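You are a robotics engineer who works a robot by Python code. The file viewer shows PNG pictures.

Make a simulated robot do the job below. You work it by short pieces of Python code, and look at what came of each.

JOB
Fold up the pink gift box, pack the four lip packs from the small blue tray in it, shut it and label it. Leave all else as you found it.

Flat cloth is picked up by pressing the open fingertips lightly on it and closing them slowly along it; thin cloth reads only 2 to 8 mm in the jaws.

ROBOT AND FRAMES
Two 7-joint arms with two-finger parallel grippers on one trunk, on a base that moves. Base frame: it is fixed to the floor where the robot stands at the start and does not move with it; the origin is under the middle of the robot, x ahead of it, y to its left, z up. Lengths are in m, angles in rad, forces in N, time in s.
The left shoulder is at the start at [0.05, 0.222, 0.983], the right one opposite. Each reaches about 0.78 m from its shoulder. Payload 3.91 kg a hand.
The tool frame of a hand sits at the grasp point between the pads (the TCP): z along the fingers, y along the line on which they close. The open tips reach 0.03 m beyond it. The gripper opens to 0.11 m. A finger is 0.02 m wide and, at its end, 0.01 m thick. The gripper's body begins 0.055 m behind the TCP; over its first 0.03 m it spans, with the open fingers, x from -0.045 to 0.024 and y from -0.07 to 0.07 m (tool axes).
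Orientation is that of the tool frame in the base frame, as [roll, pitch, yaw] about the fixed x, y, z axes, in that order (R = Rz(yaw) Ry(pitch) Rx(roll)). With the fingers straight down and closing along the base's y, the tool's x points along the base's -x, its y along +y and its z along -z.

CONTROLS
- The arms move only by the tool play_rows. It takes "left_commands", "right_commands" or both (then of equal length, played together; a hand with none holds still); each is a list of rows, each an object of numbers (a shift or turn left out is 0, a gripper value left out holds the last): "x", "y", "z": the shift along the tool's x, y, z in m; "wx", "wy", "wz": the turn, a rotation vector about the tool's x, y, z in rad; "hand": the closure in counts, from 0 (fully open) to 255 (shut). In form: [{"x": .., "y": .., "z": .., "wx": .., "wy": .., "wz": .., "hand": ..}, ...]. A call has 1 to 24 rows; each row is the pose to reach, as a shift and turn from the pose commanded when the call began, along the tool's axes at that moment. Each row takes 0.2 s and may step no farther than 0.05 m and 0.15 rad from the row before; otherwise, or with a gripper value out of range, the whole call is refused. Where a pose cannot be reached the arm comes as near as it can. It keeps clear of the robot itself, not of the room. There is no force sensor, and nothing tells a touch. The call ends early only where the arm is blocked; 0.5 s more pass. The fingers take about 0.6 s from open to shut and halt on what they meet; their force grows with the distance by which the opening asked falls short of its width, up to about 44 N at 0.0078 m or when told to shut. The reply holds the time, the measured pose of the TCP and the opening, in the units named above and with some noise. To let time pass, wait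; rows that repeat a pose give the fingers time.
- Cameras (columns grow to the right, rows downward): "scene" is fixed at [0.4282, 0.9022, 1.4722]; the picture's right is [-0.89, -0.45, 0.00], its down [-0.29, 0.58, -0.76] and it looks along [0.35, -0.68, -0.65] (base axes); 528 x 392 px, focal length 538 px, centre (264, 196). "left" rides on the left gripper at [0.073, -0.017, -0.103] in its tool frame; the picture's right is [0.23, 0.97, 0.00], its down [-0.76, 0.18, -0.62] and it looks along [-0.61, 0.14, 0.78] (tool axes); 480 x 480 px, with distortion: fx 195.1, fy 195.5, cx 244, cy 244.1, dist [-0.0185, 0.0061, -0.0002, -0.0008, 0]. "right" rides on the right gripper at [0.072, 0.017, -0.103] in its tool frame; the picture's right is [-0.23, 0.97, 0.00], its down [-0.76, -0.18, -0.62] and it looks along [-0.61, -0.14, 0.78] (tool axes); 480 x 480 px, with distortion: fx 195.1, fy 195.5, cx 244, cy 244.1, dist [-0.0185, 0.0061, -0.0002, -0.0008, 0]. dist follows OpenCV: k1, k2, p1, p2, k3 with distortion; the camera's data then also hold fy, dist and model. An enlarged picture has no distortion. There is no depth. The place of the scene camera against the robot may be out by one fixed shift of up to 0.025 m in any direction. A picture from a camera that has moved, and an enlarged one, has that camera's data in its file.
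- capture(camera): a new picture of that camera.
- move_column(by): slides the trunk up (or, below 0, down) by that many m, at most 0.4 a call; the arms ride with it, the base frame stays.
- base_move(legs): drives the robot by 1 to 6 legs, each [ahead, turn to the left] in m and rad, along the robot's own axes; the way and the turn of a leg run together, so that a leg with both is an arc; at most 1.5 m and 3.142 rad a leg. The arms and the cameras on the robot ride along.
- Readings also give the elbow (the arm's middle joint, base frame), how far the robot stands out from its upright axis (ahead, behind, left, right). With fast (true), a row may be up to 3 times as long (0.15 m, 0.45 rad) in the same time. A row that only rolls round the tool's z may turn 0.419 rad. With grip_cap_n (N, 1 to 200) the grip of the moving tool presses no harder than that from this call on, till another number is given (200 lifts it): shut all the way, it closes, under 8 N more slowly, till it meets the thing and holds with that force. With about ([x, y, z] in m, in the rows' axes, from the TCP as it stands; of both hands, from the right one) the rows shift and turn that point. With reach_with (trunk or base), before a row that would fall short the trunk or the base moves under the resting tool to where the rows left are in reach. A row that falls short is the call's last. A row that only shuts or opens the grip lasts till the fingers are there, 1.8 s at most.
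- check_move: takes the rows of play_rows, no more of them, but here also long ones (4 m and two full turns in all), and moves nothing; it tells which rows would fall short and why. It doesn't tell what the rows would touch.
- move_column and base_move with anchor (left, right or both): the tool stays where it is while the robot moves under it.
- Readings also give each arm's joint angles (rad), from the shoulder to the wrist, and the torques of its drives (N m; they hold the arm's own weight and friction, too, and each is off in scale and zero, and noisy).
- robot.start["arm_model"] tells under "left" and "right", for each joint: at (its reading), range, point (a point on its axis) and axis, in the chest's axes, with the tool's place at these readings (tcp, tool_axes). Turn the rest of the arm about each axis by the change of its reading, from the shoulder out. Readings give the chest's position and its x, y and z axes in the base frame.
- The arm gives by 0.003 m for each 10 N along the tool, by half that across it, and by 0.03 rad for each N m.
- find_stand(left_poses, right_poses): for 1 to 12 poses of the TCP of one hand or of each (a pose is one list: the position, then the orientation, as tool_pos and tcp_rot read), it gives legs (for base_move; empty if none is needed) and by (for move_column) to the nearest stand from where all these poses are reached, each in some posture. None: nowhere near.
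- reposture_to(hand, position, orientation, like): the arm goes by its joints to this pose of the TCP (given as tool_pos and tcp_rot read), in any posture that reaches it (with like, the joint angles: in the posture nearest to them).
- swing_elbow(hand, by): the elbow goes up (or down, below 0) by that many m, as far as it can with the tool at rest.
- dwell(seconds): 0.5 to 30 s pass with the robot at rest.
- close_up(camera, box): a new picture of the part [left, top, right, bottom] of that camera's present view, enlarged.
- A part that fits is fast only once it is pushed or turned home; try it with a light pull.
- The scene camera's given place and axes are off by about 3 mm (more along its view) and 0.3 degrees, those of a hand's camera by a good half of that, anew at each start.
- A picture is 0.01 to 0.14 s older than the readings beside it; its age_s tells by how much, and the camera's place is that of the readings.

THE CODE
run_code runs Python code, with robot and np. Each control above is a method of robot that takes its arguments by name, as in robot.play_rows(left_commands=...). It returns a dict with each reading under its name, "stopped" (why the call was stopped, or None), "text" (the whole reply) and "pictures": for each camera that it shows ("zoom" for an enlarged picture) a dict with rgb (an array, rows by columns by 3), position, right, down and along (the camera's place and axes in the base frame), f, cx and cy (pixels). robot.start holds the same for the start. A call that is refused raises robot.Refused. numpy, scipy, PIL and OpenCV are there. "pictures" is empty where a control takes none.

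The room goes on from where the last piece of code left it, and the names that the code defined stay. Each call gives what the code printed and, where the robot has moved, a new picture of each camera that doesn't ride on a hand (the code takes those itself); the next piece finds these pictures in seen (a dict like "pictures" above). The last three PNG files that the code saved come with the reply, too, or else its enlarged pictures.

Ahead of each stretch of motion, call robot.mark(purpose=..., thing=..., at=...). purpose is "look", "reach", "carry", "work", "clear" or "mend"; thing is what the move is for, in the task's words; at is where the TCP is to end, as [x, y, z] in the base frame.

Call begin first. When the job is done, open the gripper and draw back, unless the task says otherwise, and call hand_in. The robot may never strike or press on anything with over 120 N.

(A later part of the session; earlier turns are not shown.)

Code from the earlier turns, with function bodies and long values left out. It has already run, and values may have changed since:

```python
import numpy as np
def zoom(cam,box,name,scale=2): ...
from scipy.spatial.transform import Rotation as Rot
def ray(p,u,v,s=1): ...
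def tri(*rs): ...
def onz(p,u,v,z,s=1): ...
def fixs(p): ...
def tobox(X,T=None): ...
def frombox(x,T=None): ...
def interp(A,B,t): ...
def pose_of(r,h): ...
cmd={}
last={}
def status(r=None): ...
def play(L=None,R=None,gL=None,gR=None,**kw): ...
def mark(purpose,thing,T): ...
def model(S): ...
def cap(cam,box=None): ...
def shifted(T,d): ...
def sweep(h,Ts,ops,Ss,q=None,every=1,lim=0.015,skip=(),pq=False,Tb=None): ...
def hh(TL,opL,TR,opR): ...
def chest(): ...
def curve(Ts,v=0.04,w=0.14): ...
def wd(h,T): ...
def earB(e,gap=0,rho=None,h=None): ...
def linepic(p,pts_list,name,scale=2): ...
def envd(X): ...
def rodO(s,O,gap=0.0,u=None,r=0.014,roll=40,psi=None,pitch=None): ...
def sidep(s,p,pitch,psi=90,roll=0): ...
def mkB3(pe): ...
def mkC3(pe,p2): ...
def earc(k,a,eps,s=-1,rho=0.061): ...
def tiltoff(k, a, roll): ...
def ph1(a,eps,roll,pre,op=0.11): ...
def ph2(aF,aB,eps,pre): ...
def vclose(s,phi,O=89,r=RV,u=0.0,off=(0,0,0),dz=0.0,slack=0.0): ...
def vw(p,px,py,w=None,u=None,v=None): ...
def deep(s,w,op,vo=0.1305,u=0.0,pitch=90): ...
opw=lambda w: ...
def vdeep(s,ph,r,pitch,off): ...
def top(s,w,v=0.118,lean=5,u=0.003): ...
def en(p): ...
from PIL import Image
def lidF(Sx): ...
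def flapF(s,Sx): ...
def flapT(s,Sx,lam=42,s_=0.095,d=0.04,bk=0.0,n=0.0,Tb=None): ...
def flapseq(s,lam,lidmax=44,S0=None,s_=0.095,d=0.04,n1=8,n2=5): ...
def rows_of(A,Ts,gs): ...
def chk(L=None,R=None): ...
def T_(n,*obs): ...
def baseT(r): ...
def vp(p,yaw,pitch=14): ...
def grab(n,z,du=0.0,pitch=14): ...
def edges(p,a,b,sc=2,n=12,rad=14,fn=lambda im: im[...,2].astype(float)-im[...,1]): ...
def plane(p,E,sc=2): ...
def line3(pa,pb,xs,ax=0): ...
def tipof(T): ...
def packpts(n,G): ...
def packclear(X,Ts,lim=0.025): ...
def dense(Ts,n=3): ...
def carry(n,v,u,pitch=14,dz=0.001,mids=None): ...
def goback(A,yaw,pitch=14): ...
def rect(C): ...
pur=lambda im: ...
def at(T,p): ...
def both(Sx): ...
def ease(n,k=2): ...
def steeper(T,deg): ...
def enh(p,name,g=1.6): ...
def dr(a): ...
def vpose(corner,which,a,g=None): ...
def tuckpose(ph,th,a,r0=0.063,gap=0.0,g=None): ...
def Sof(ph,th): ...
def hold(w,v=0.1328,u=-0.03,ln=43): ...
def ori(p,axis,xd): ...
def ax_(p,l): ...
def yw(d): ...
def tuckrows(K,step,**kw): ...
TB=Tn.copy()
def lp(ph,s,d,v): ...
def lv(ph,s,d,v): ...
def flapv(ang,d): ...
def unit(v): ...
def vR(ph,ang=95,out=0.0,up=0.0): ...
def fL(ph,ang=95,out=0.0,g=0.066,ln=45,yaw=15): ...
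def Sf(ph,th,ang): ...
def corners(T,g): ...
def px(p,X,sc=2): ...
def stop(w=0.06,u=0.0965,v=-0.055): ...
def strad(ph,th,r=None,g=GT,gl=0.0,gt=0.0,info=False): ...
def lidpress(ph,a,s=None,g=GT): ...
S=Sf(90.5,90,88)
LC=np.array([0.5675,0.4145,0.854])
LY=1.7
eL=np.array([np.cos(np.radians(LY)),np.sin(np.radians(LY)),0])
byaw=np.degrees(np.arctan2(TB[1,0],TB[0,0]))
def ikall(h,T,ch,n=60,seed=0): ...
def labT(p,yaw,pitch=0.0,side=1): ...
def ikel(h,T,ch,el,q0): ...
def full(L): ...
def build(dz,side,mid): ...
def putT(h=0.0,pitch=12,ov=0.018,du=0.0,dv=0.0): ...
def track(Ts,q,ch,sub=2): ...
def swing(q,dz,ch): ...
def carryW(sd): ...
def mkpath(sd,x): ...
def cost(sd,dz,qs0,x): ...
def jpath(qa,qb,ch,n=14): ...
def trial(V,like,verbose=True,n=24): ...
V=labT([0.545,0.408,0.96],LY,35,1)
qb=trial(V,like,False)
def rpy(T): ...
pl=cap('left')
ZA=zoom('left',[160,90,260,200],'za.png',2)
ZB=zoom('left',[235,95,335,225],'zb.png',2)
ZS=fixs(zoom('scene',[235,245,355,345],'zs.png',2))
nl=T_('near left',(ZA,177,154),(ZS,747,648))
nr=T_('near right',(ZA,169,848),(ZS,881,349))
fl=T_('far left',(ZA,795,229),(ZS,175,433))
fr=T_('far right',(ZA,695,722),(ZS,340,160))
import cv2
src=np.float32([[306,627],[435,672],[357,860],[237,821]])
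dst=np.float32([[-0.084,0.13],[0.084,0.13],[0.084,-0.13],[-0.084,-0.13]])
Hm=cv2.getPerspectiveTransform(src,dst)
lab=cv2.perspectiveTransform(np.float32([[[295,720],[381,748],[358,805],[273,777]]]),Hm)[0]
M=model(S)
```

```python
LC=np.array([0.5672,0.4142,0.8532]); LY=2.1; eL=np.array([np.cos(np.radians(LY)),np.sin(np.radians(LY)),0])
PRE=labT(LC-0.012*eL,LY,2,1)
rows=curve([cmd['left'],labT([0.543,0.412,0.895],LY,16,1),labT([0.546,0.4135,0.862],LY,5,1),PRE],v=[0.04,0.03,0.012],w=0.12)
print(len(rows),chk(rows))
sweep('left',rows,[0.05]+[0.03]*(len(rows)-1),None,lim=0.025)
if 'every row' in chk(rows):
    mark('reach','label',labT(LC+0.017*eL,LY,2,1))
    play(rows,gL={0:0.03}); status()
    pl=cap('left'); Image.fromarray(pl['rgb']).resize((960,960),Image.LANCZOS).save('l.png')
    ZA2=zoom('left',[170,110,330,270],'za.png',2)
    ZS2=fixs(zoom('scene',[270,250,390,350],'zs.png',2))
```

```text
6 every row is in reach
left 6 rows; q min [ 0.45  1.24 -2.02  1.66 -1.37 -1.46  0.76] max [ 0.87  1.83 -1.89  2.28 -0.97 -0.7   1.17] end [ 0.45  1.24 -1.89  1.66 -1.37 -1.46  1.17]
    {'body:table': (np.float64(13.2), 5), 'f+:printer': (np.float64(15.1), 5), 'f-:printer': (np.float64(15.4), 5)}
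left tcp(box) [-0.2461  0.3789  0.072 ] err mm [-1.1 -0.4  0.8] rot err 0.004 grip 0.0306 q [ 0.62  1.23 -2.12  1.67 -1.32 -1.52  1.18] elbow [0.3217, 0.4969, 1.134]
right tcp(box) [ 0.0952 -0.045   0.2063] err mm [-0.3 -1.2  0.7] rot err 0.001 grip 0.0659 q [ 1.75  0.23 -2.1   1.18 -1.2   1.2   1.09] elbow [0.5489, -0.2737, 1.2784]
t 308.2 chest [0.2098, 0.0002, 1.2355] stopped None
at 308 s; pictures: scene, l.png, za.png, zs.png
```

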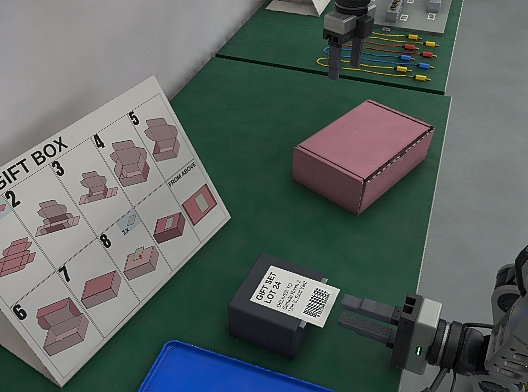

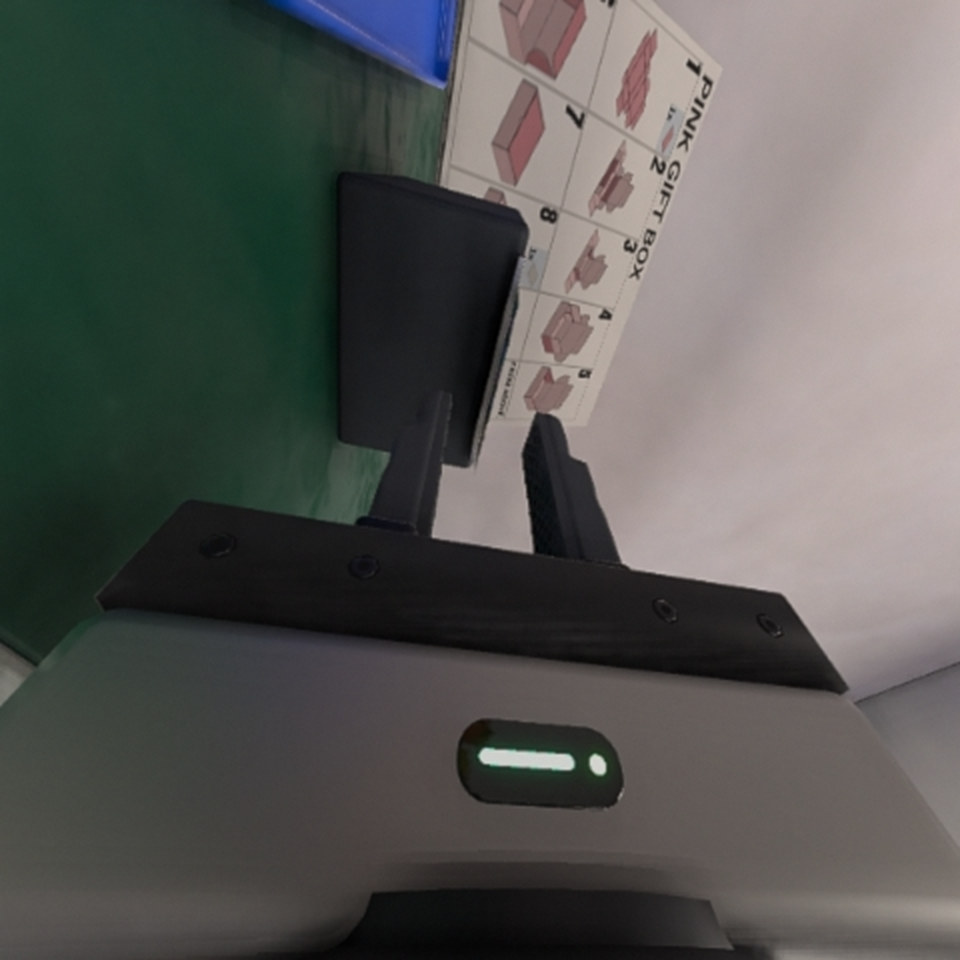

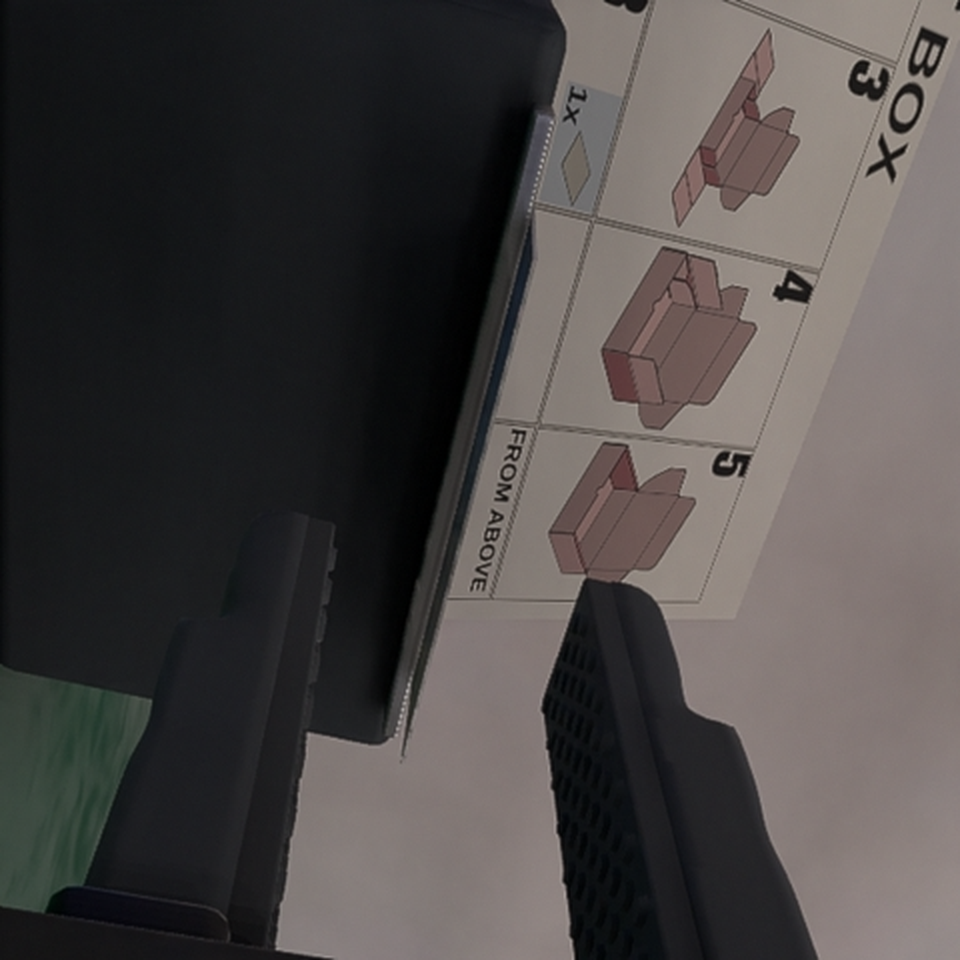

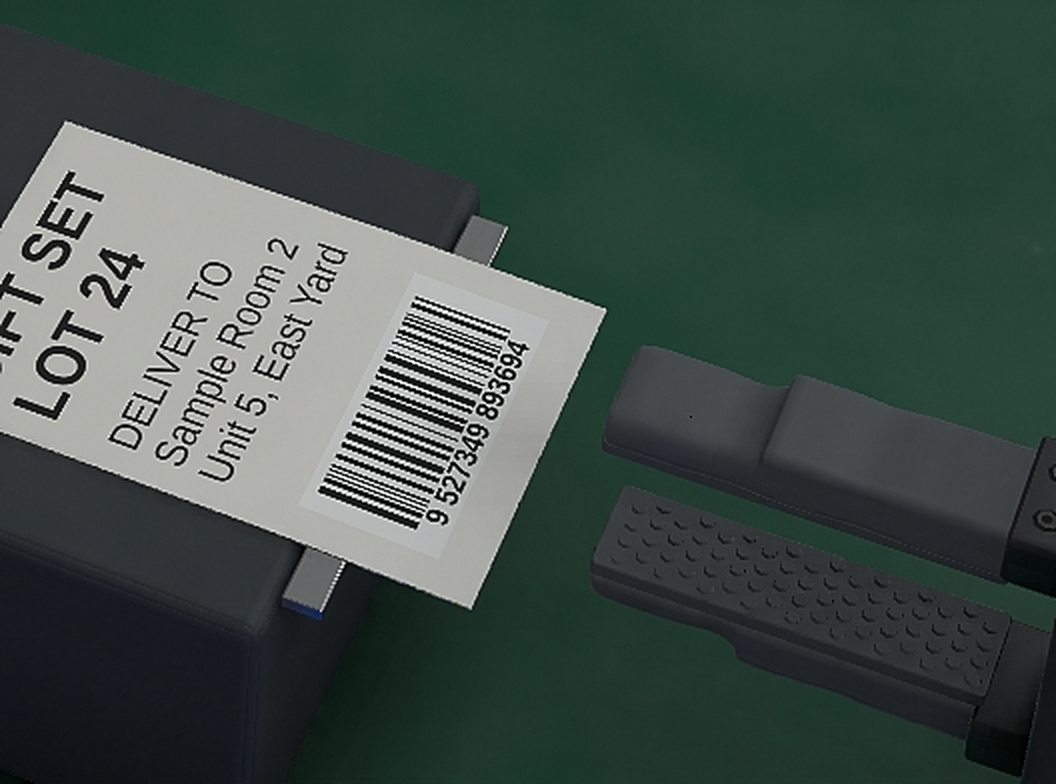

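```python
nl2=T_('near left',(ZA2,537,258),(ZS2,472,608))
nr2=T_('near right',(ZA2,402,762),(ZS2,606,309))
lo=T_('lower pad corner',(ZA2,335,522),(ZS2,591,561))
up=T_('upper pad corner',(ZA2,586,581),(ZS2,602,449))
Tm=pose_of(last['r'],'left')
for s_ in(-1,1): print('model',np.round((Tm@np.array([0.01,s_*0.0153,0.03,1]))[:3],4))
print('mid pad',(lo+up)/2,'label mid',(nl2+nr2)/2)
Ti=np.linalg.inv(Tm)
for n_,X in [('nl',nl2),('nr',nr2),('lo',lo),('up',up)]: print(n_,np.round((Ti@np.r_[X,1])[:3],4))
```

```text
near left [0.5657 0.4542 0.8556] [0.5 0.5]
near right [0.5692 0.3784 0.8554] [0.7 0.7]
lower pad corner [0.5536 0.422  0.8385] [0.3 0.3]
upper pad corner [0.5546 0.4215 0.8708] [0.2 0.2]
model [0.5532 0.4237 0.8388]
model [0.5542 0.4236 0.8694]
mid pad [0.5541 0.4218 0.8546] label mid [0.5674 0.4163 0.8555]
nl [0.0401 0.0019 0.043 ]
nr [-0.0358  0.0019  0.0438]
lo [ 0.0083 -0.0156  0.0303]
up [0.0079 0.0167 0.0303]
at 308 s; pictures: none, as the robot has not moved
```

```python
G=shifted(PRE,0.0305*eL+np.array([0,0.002,0.0012]))
rows=[interp(PRE,G,0.6),G,G]
print(chk(rows))
mark('reach','label',G)
play(rows+[G],gL={2:0.0})
status()
ZS3=fixs(zoom('scene',[240,240,390,350],'zs.png',2))
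ZA3=zoom('left',[170,110,330,270],'za.png',2)
```

```text
every row is in reach
left tcp(box) [-0.2172  0.3889  0.0736] err mm [-0.8 -1.2  1.2] rot err 0.008 grip 0.0001 q [ 0.7   1.21 -2.12  1.63 -1.28 -1.46  1.2 ] elbow [0.3321, 0.4923, 1.1353]
right tcp(box) [ 0.0949 -0.0451  0.2064] err mm [-0.6 -1.3  0.8] rot err 0.001 grip 0.0659 q [ 1.75  0.22 -2.1   1.18 -1.2   1.19  1.09] elbow [0.5489, -0.2737, 1.2784]
t 309.6 chest [0.2095, -0.0006, 1.2354] stopped None
at 310 s; pictures: scene, zs.png, za.png
```

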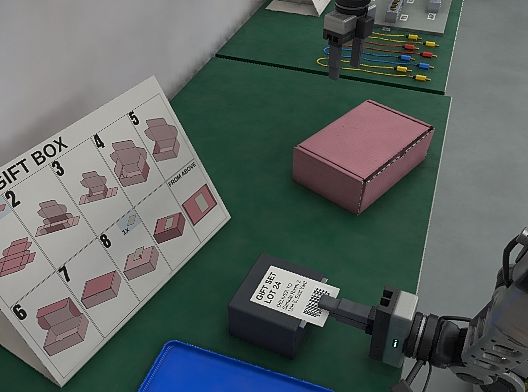

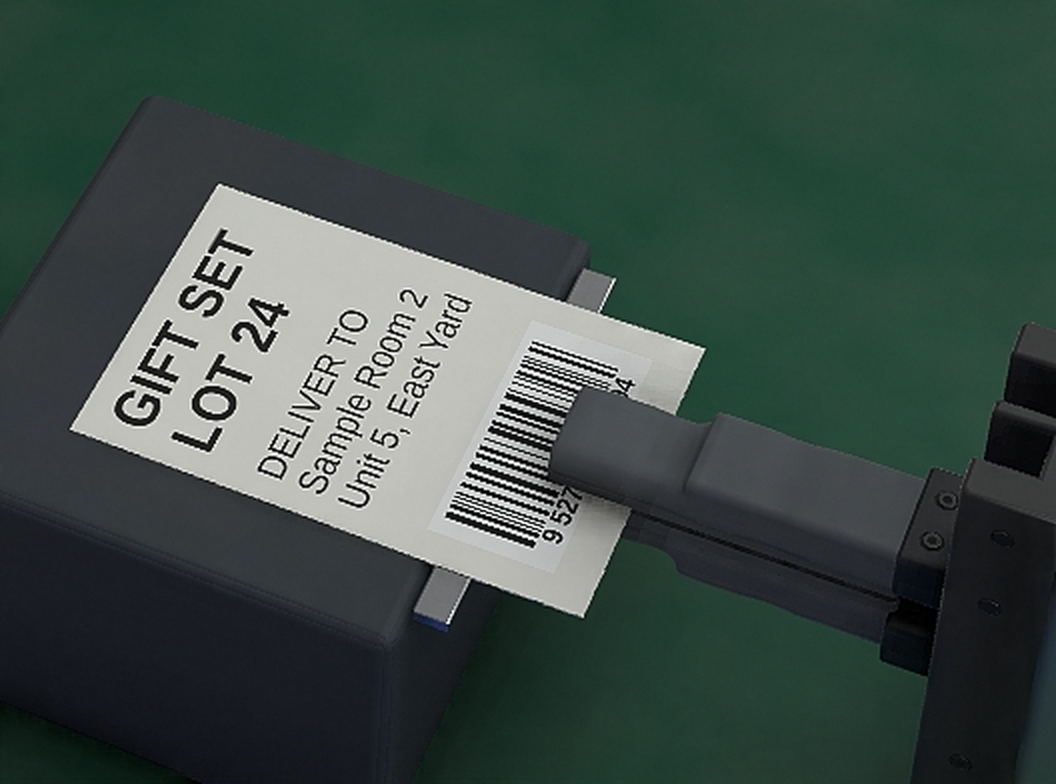

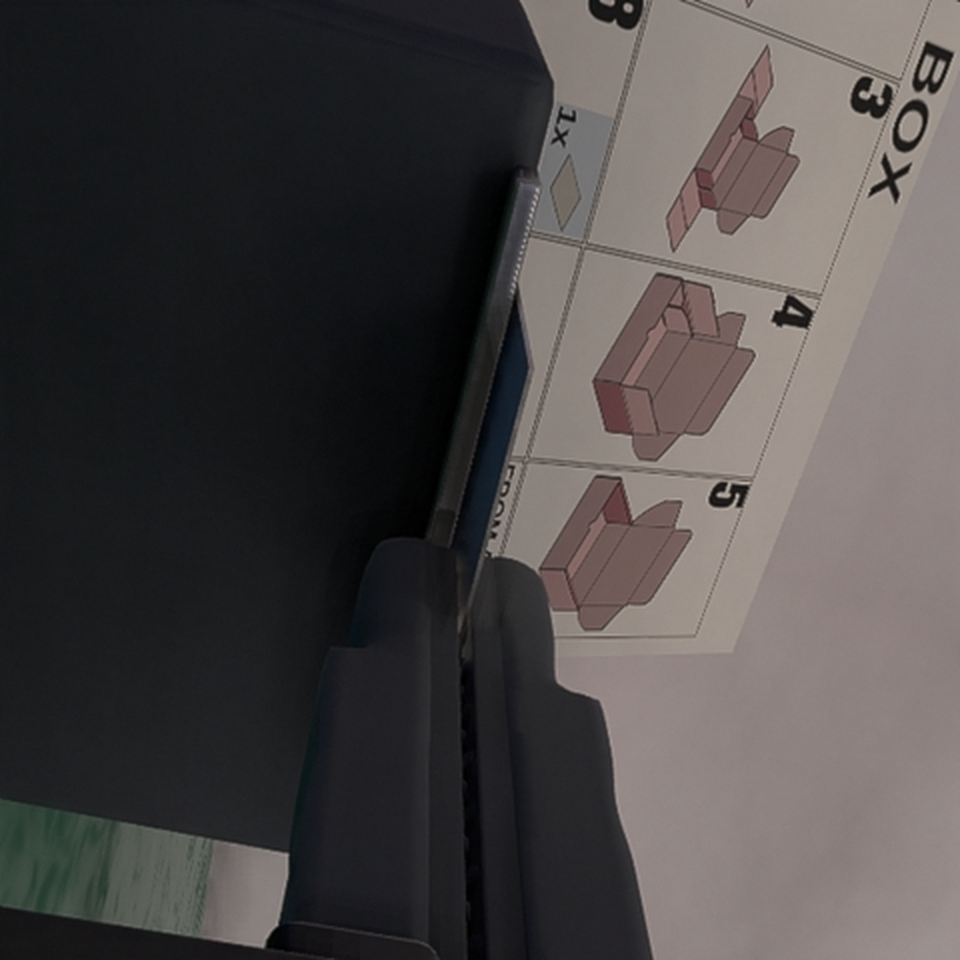

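```python
def Gd(dx,dz,pt=2,dy=0.0):
    tp=(G@np.array([0,0,0.03,1]))[:3]
    return labT(tp+dx*eL+np.array([0,dy,dz]),LY,pt,1)
rows=[Gd(-0.0005,0.004),Gd(-0.002,0.011),Gd(-0.004,0.021,1.5),Gd(-0.006,0.033,1),Gd(-0.007,0.043,0.5)]
print(chk(rows))
mark('carry','label',putT(0))
play(rows); status()
ZS4=fixs(zoom('scene',[235,215,395,355],'zs.png',2))
ZA4=zoom('left',[170,90,350,270],'za.png',2)
```

```text
every row is in reach
left tcp(box) [-0.2226  0.3879  0.1148] err mm [ 0.5 -0.2  0.1] rot err 0.006 grip 0.0001 q [ 0.74  1.34 -2.1   1.8  -1.33 -1.43  1.13] elbow [0.3109, 0.5062, 1.1659]
right tcp(box) [ 0.0951 -0.0449  0.2064] err mm [-0.4 -1.1  0.8] rot err 0.001 grip 0.0659 q [ 1.75  0.22 -2.1   1.18 -1.2   1.19  1.09] elbow [0.5489, -0.2737, 1.2784]
t 311.2 chest [0.2097, -0.0004, 1.2353] stopped None
at 311 s; pictures: scene, zs.png, za.png
```

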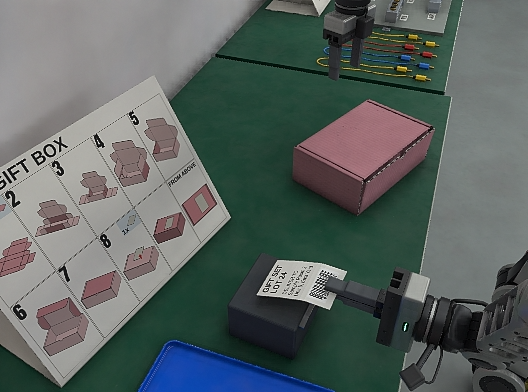

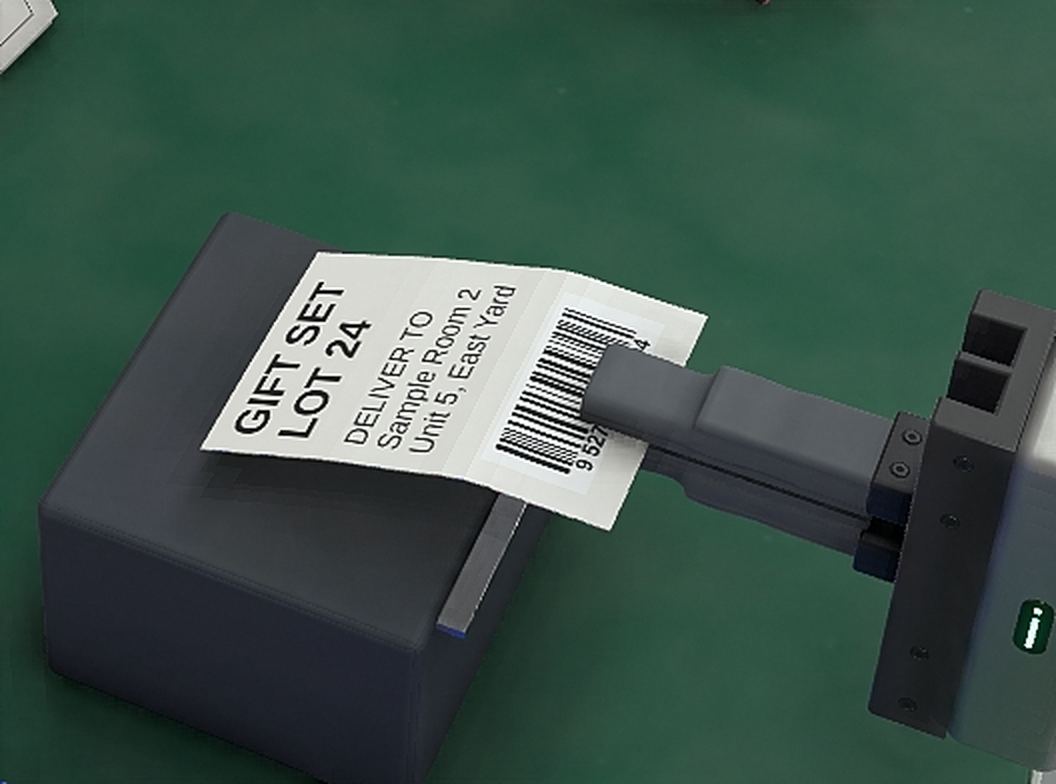

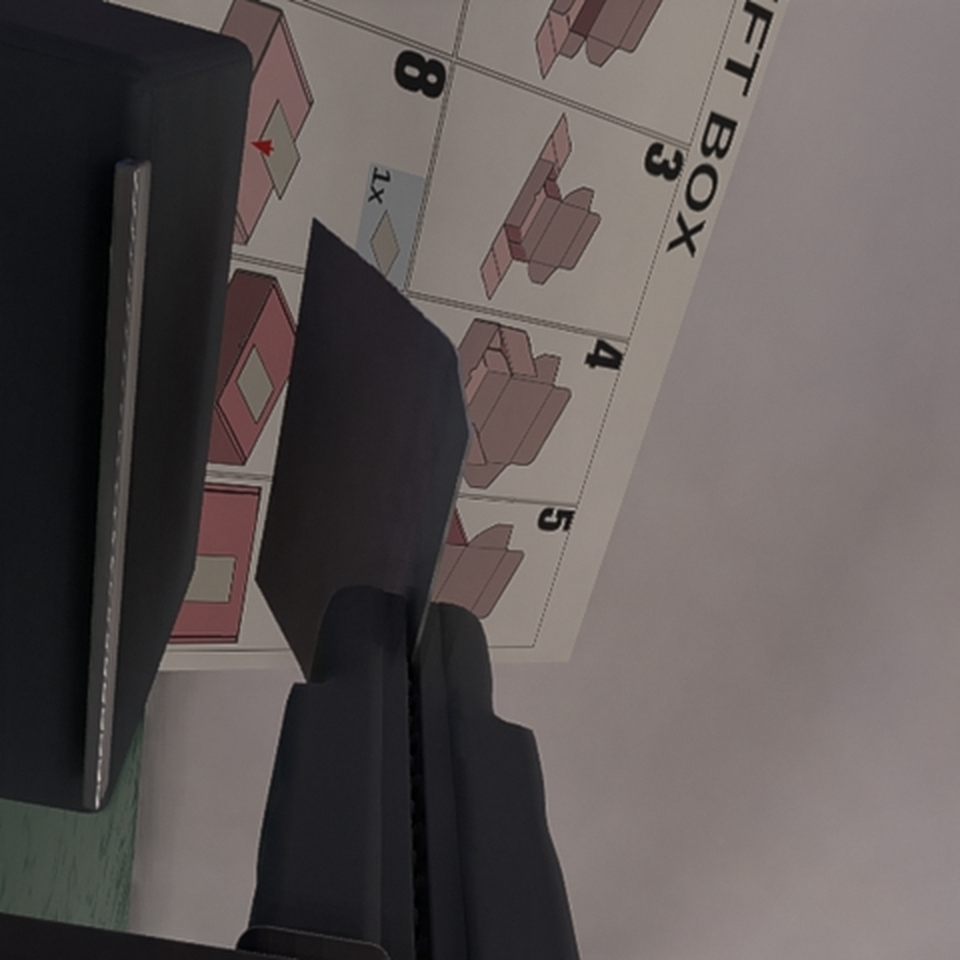

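```python
Tm=pose_of(last['r'],'left'); Ti=np.linalg.inv(Tm)
pts={'fl':T_('far left',(ZA4,314,217),(ZS4,201,449)),'fr':T_('far right',(ZA4,255,579),(ZS4,318,252)),
     'nl':T_('near left',(ZA4,470,432),(ZS4,610,530)),'k1':T_('knee1 left',(ZA4,455,347),(ZS4,466,479))}
for k,X in pts.items(): print(k,np.round((Ti@np.r_[X,1])[:3],4))
zt=(Tm@np.array([0,0,0.02,1]))[2]
for n_,uv in [('nl',(610,530)),('nr',(707,316)),('k1l',(466,479)),('k1r',(562,269))]:
    X=onz(ZS4,*uv,zt,2); print(n_,np.round((Ti@np.r_[X,1])[:3],4))
ZS5=fixs(zoom('scene',[250,250,360,330],'zs.png',2))
```

```text
far left [0.6693 0.4569 0.8717] [0.8 0.8]
far right [0.6729 0.3804 0.8712] [0.8 0.8]
near left [0.56   0.4528 0.8969] [1.1 1.1]
knee1 left [0.5973 0.454  0.8967] [1. 1.]
fl [ 0.037  -0.0253  0.122 ]
fr [-0.0397 -0.0253  0.1226]
nl [ 0.0371 -0.001   0.0123]
k1 [ 0.0369 -0.0009  0.0497]
nl [ 0.0363 -0.0003  0.012 ]
nr [-0.0393  0.0002  0.012 ]
k1l [0.0364 0.     0.0493]
k1r [-0.0391  0.0005  0.0519]
at 311 s; pictures: zs.png
```

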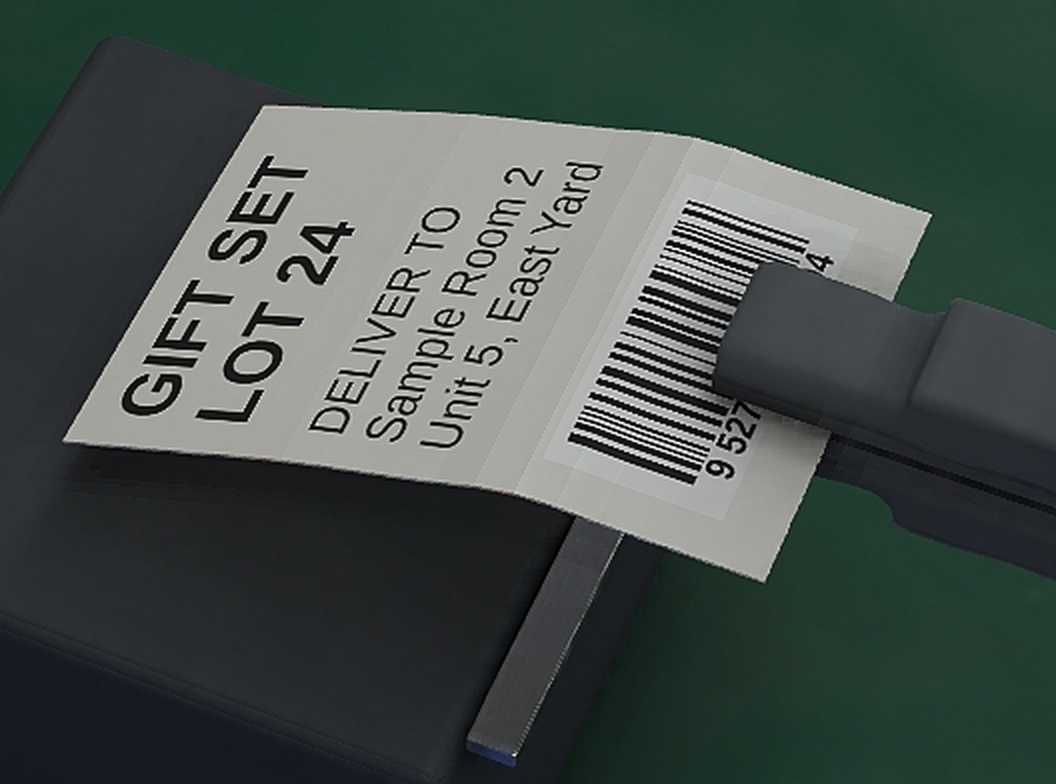

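```python
from scipy.optimize import minimize
Ls=0.038; CK=np.radians(8.97)
def chain(p,h=None,pinned=False):
    """pitch p (deg), tip height h above the lid -> horizontal reach from tips, drop of far end, angles"""
    p=np.radians(p)
    def geo(x):
        a2=p+x[0]; a3=a2+x[1]; d1=0.020*np.sin(p); d2=d1+Ls*np.sin(a2); d3=d2+Ls*np.sin(a3)
        return 0.020*np.cos(p)+Ls*(np.cos(a2)+np.cos(a3)),d1,d2,d3
    def E(x):
        _,d1,d2,d3=geo(x); return 0.5*(x@x)/CK-((d1+d2)/2+(d2+d3)/2)/Ls
    cons=[] if h is None else [{'type':'ineq','fun':lambda x:(h-geo(x)[3])/Ls},{'type':'eq' if pinned else 'ineq','fun':lambda x:(h-geo(x)[2])/Ls}]
    if pinned: cons[0]['type']='eq'
    x=minimize(E,[0.1,0.0],constraints=cons,method='SLSQP').x
    g=geo(x); return g[0],g[3],np.degrees(x),g[2]
for p_ in (0.5,4,8,14): print(p_,np.round(chain(p_)[:2],4),np.round(chain(p_)[2],1))
for p_,h_ in ((8,0.03),(11,0.024),(14,0.018),(12,0.016)): print(p_,h_,np.round(chain(p_,h_)[:2],4),np.round(chain(p_,h_)[2],1),'knee2 h',round(h_-chain(p_,h_)[3],4),'pinned',np.round(chain(p_,h_,True)[0],4))
WL=0.0838; UF=0.057; VC=-0.0195
def layT(p,h,pinned=False,du=0,dv=0,dyaw=0,free=False):
    re=chain(p,None if free else h,pinned)[0]
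    T=labT(frombox(np.array([UF+du,VC+dv,WL+h])),byaw+dyaw,p,1)
    e=np.array([np.cos(np.radians(byaw+dyaw)),np.sin(np.radians(byaw+dyaw)),0])
    return shifted(T,-re*e+0.0013*T[:3,0])
HV=layT(8,chain(8)[1]+0.010,free=True)
print(tobox(tipof(HV)) if 'tipof' in globals() else '')
wp=[cmd['left'],labT([0.590,0.35,0.915],0,1,1),labT([0.615,0.22,0.932],-6,4,1),labT([0.628,0.08,0.932],-12,7,1),shifted(HV,TB[:3,1]*0.012+np.array([0,0,0.007])),HV]
rowsL=curve(wp,v=[0.04,0.046,0.046,0.04,0.014],w=0.12)
print(len(rowsL))
def farend(T):
    p_=np.degrees(np.arcsin(-T[2,2])); re,dr,_,_=chain(p_); tp=(T@np.array([0,0,0.03,1]))[:3]; e=T[:3,2]*[1,1,0]; e/=np.linalg.norm(e); return tp+re*e-[0,0,dr]
for T in rowsL: print(np.round(tipof(T),3),np.round(farend(T),3),np.round(tobox(farend(T)),3))
RW=stop(0.170,0.040,VC)
rowsR=[cmd['right']]*3+[interp(cmd['right'],RW,t) for t in (0.1,0.3,0.55,0.8,0.95,1)]
rowsR+= [RW]*(len(rowsL)-len(rowsR))
print(chk(rowsL,rowsR))
sweep('left',rowsL,0.0,S,lim=0.03,Tb=TB)
print('hh',min(hh(a,0.0,b,0.066) for a,b in zip(rowsL,rowsR)))
```

```text
0.5 [0.0916 0.0256] [17.   4.2]
4 [0.09   0.0307] [16.7  4.1]
8 [0.088  0.0363] [16.2  4. ]
14 [0.0843 0.0443] [15.5  3.7]
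8 0.03 [0.0908 0.03  ] [12.1  1.8] knee2 h 0.0142 pinned 0.0843
11 0.024 [0.0929 0.024 ] [ 5.2 -1.7] knee2 h 0.0096 pinned 0.0898
14 0.018 [0.0942 0.018 ] [-1.4 -5.1] knee2 h 0.0049 pinned 0.0931
12 0.016 [0.0946 0.016 ] [-0.7 -4.8] knee2 h 0.0044 pinned 0.0937
[-0.031  -0.0182  0.1301]
11
[0.585 0.379 0.908] [0.676 0.381 0.882] [-0.091  0.387  0.099]
[0.592 0.339 0.917] [0.683 0.338 0.89 ] [-0.073  0.348  0.107]
[0.601 0.294 0.925] [0.692 0.29  0.897] [-0.052  0.304  0.114]
[0.611 0.248 0.931] [0.701 0.24  0.901] [-0.031  0.258  0.118]
[0.617 0.202 0.932] [0.706 0.191 0.901] [-0.013  0.212  0.118]
[0.622 0.154 0.932] [0.711 0.141 0.9  ] [0.004 0.164 0.117]
[0.626 0.108 0.932] [0.713 0.091 0.898] [0.02  0.117 0.115]
[0.629 0.063 0.931] [0.715 0.044 0.896] [0.034 0.072 0.113]
[0.632 0.017 0.927] [ 0.717 -0.004  0.891] [0.048 0.026 0.108]
[ 0.633 -0.015  0.92 ] [ 0.718 -0.038  0.884] [ 0.057 -0.006  0.101]
[ 0.63  -0.027  0.913] [ 0.715 -0.049  0.877] [ 0.057 -0.018  0.094]
every row is in reach
left 11 rows; q min [ 0.66  0.37 -2.01  1.85 -1.32 -1.39  0.14] max [ 0.69  1.34 -1.75  2.13 -0.85 -1.32  1.02] end [ 0.66  0.37 -1.75  1.85 -0.86 -1.38  0.15]
    {}
hh 0.0645783640660765
at 311 s; pictures: scene
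```

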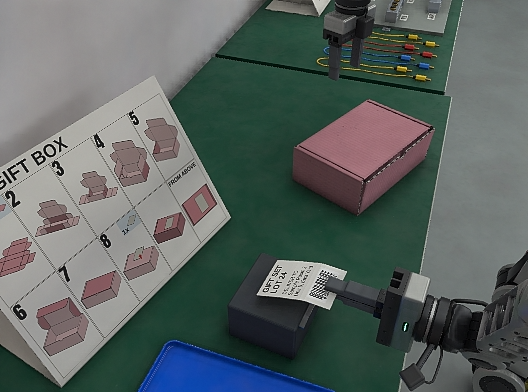

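```python
mark('carry','label',layT(14,0.018,True))
play(rowsL,rowsR,gR={4:0.04}); status()
ZS6=fixs(zoom('scene',[285,85,455,211],'zs.png',2))
ZA6=zoom('left',[130,60,340,270],'za.png',2)
pr=cap('right'); Image.fromarray(pr['rgb']).resize((960,960),Image.LANCZOS).save('r.png'); PR6=pr
```

```text
left tcp(box) [-0.0606 -0.0177  0.1354] err mm [0.  0.5 1.1] rot err 0.004 grip 0.0001 q [ 0.78  0.34 -1.88  1.86 -0.79 -1.47  0.22] elbow [0.4615, 0.3035, 1.03]
right tcp(box) [ 0.0403 -0.0203  0.1998] err mm [ 0.3 -0.8 -0.2] rot err 0.005 grip 0.0396 q [ 1.79  0.2  -2.12  1.38 -1.24  1.13  1.31] elbow [0.5465, -0.2657, 1.2904]
t 313.9 chest [0.2096, -0.0001, 1.2362] stopped None
at 314 s; pictures: scene, zs.png, za.png, r.png
```

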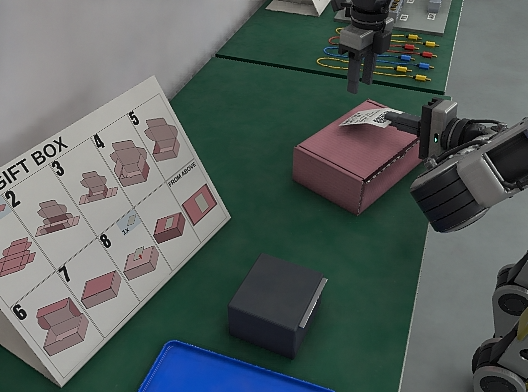

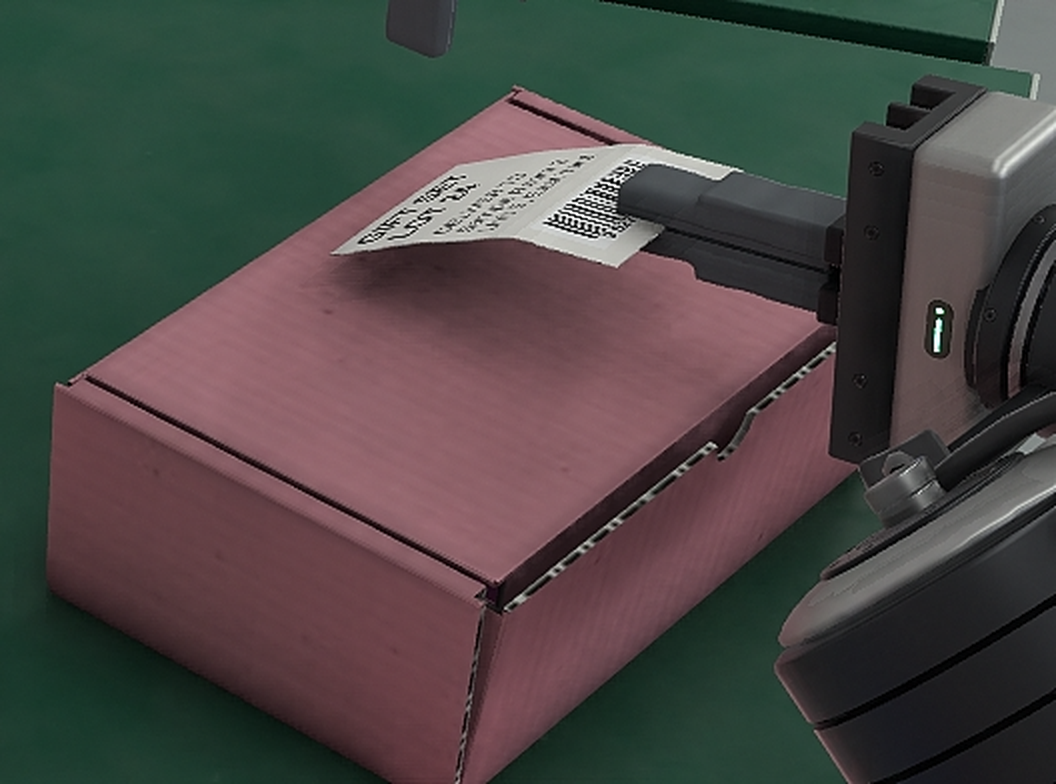

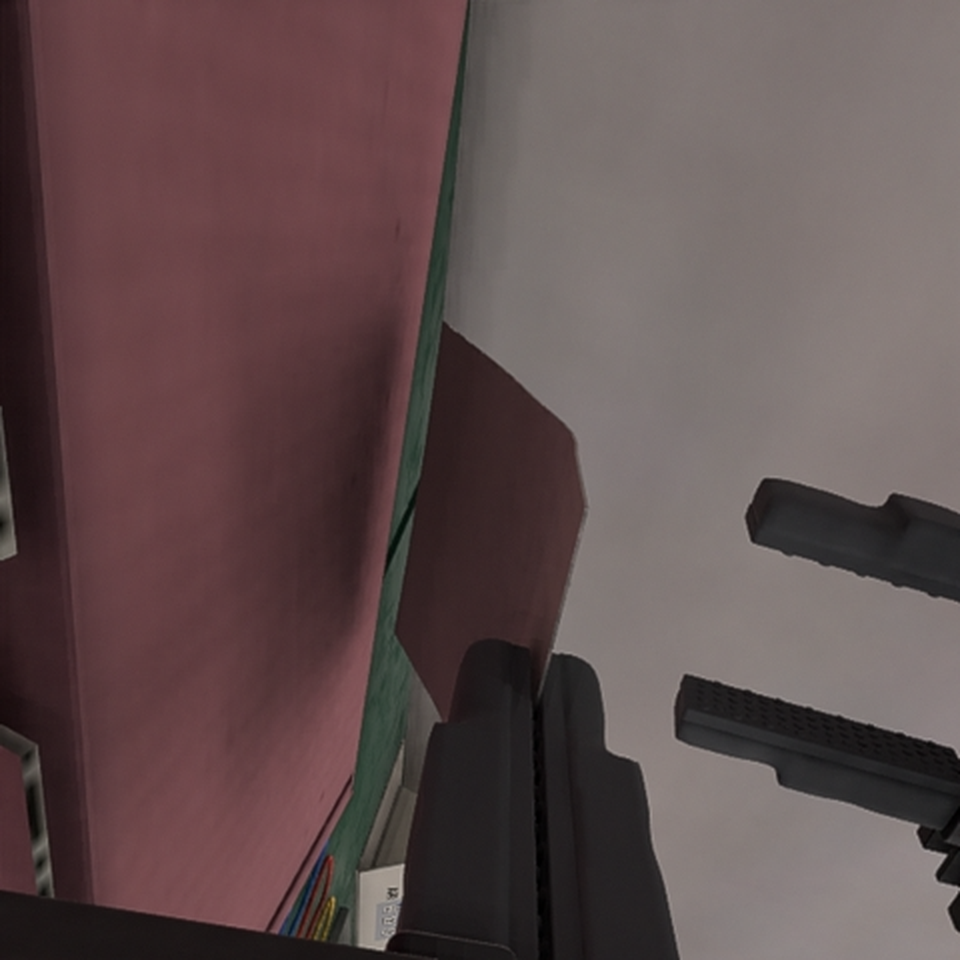

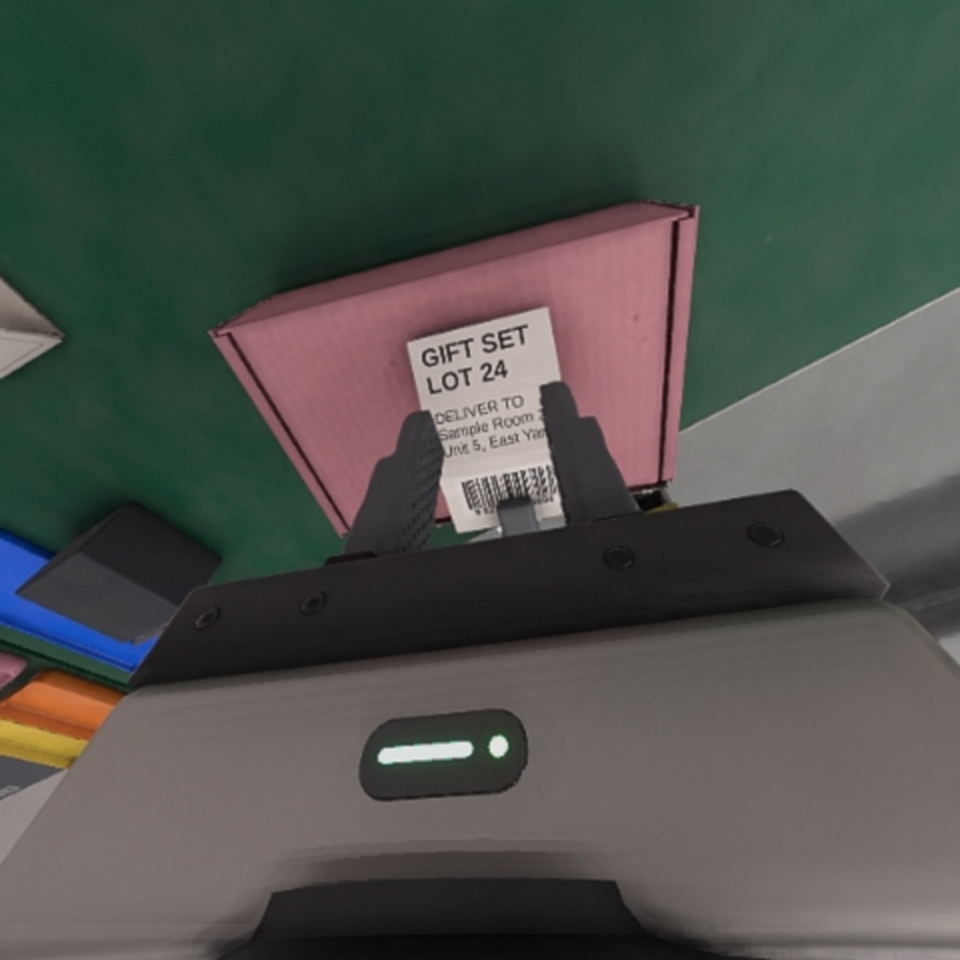

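```python
ZR6=zoom('right',[95,60,365,330],'zr.png',2)
ZR7=zoom('right',[190,130,300,240],'zr2.png',2)
```

```text
at 314 s; pictures: zr.png, zr2.png
```

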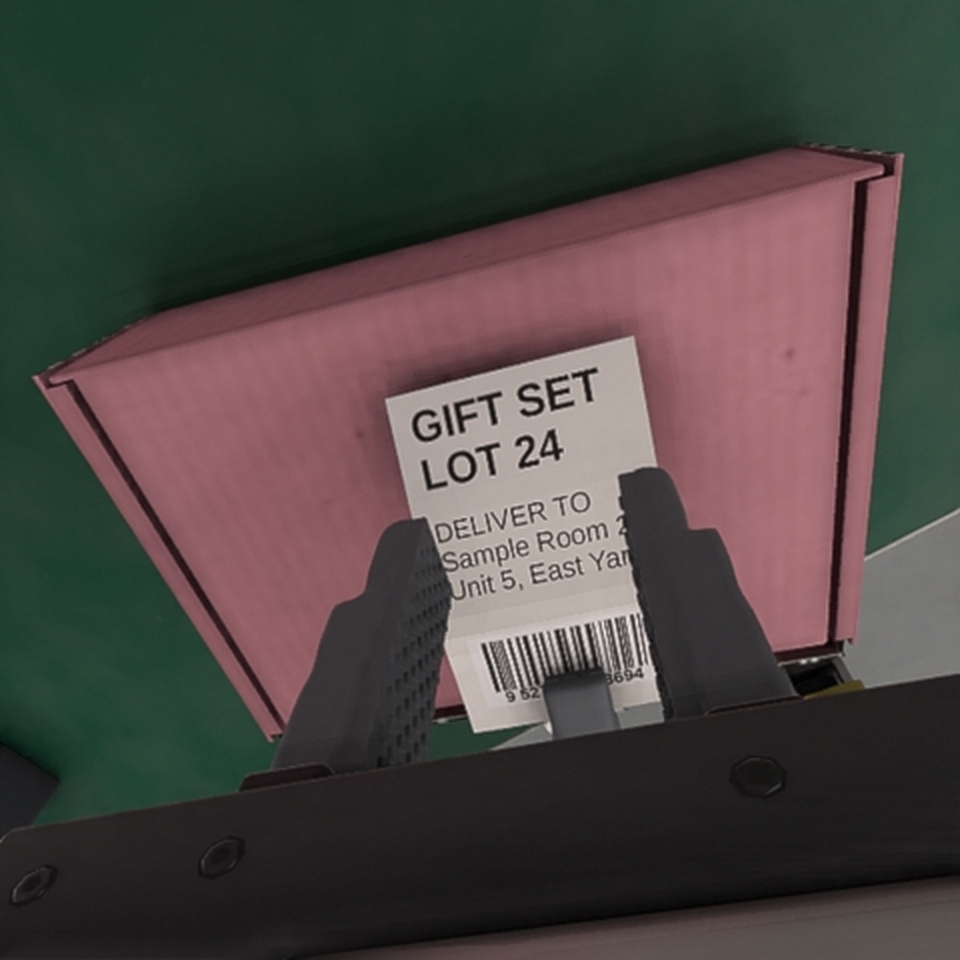

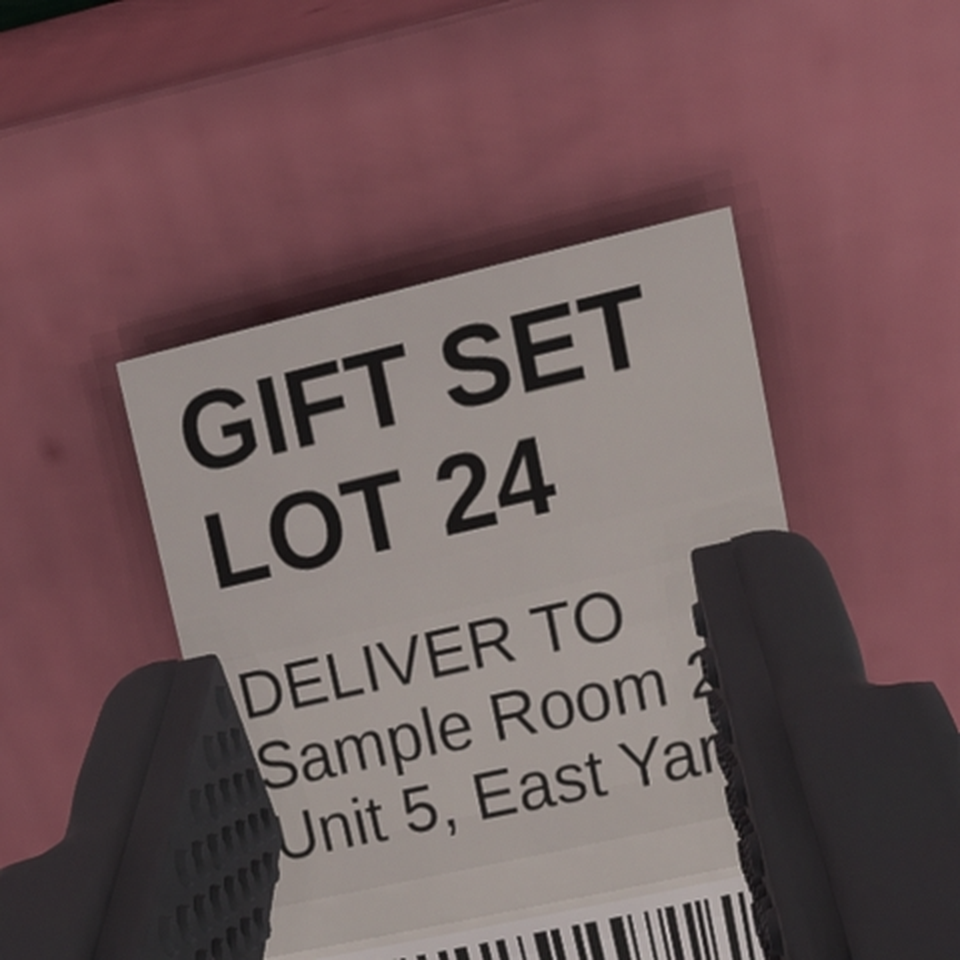

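```python
def TBx(n,*obs):
    X,e=tri(*[ray(p,u,v,2) for p,u,v in obs]); print(n,np.round(tobox(X),4),np.round(np.array(e)*1000,1)); return tobox(X)
a=TBx('label far left',(ZR6,386,399),(ZS6,331,254))
b=TBx('label far right',(ZR6,635,336),(ZS6,458,165))
TBx('label far left 3',(ZR6,386,399),(ZS6,331,254),(ZA6,443,320))
TBx('label far right 3',(ZR6,635,336),(ZS6,458,165),(ZA6,395,634))
c=TBx('label near left',(ZR6,472,733),(ZS6,618,267))
bl=TBx('box back left',(ZR6,33,376),(ZS6,54,384))
br=TBx('box back right',(ZR6,904,154),(ZS6,516,86))
fl_=TBx('box front left',(ZR6,272,741),(ZS6,478,603))
ll=TBx('lid back left',(ZR6,71,380),(ZS6,86,375))
lr=TBx('lid back right',(ZR6,856,182),(ZS6,507,98))
for n_,uv in [('bl',(33,376)),('br',(904,154)),('fl',(272,741)),('fr',(857,640)),('lid fr',(829,641)),('lid bl',(71,380)),('lid br',(856,182))]:
    print(n_,np.round(tobox(onz(ZR6,*uv,0.783+(0.084 if 'lid' in n_ else 0.085),2)),4))
print('label yaw',np.degrees(np.arctan2(b[0]-a[0],a[1]-b[1])),'box yaw',np.degrees(np.arctan2(br[0]-bl[0],bl[1]-br[1])))
```

```text
label far left [0.0569 0.0188 0.093 ] [1. 1.]
label far right [ 0.0573 -0.057   0.0926] [0.7 0.7]
label far left 3 [0.0568 0.0196 0.0924] [0.8 1.6 1.3]
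label far right 3 [ 0.0573 -0.0569  0.0923] [0.5 1.  0.5]
label near left [-0.0482  0.0195  0.1333] [1.2 1.2]
box back left [0.0867 0.1265 0.0826] [0.4 0.4]
box back right [ 0.0822 -0.133   0.0813] [0.9 0.9]
box front left [-0.0788  0.1288  0.082 ] [0.2 0.2]
lid back left [0.0826 0.1156 0.0824] [0.7 0.7]
lid back right [ 0.0787 -0.1208  0.0828] [1.3 1.3]
bl [0.0873 0.1249 0.085 ]
br [ 0.0834 -0.1308  0.085 ]
fl [-0.0764  0.1264  0.085 ]
fr [-0.0779 -0.1283  0.085 ]
lid fr [-0.0767 -0.1177  0.084 ]
lid bl [0.0834 0.115  0.084 ]
lid br [ 0.0799 -0.1194  0.084 ]
label yaw 0.29078293046576 box yaw -1.003539949250658
at 314 s; pictures: none, as the robot has not moved
```

```python
WL=0.0830; K=dict(du=0.0013,dv=-0.003,dyaw=-0.7)
rowsL=[layT(8.5,0.0425,free=True,**K),layT(9,0.0375,**K),layT(10.5,0.031,**K),layT(12,0.0245,**K),layT(13.3,0.020,**K),layT(14,0.018,**K)]
VP=-0.0218
rowsR=[stop(w_,0.0405,VP) for w_ in (0.163,0.148,0.130,0.116,0.106,0.100)]
for T in rowsL: print(np.round(tobox(tipof(T)),4))
print(chk(rowsL,rowsR))
sweep('left',rowsL,0.0,S,lim=0.02,Tb=TB)
print('hh',min(hh(a,0.0,b,0.04) for a,b in zip(rowsL,rowsR)))
mark('carry','label',rowsL[-1])
play(rowsL,rowsR); status()
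ZS8=fixs(zoom('scene',[285,85,455,211],'zs.png',2))
ZA8=zoom('left',[130,60,340,270],'za.png',2)
ZR8=zoom('right',[40,20,440,330],'zr.png',2)
```

```text
[-0.0294 -0.0201  0.1255]
[-0.0292 -0.0201  0.1205]
[-0.0322 -0.0201  0.114 ]
[-0.0345 -0.0201  0.1075]
[-0.0355 -0.0201  0.103 ]
[-0.0359 -0.02    0.101 ]
every row is in reach
left 6 rows; q min [ 0.71  0.35 -1.86  1.83 -0.8  -1.43  0.18] max [ 0.76  0.36 -1.82  1.84 -0.74 -1.38  0.22] end [ 0.71  0.36 -1.82  1.83 -0.74 -1.38  0.18]
    {'f-:front': (np.float64(11.6), 5), 'f-:lid': (np.float64(9.0), 5), 'f-:tuck': (np.float64(13.8), 5)}
hh 0.061172341687924285
left tcp(box) [-0.0641 -0.0187  0.1096] err mm [0.9 1.  1.3] rot err 0.001 grip 0.0001 q [ 0.77  0.34 -1.88  1.83 -0.7  -1.42  0.23] elbow [0.4591, 0.3035, 1.0262]
right tcp(box) [ 0.0416 -0.0223  0.1303] err mm [ 1.1 -0.5  0.3] rot err 0.004 grip 0.0396 q [ 1.65  0.16 -2.17  1.3  -1.31  1.03  1.31] elbow [0.557, -0.2555, 1.2495]
t 315.6 chest [0.2096, -0.0001, 1.2359] stopped None
at 316 s; pictures: scene, zs.png, za.png, zr.png
```

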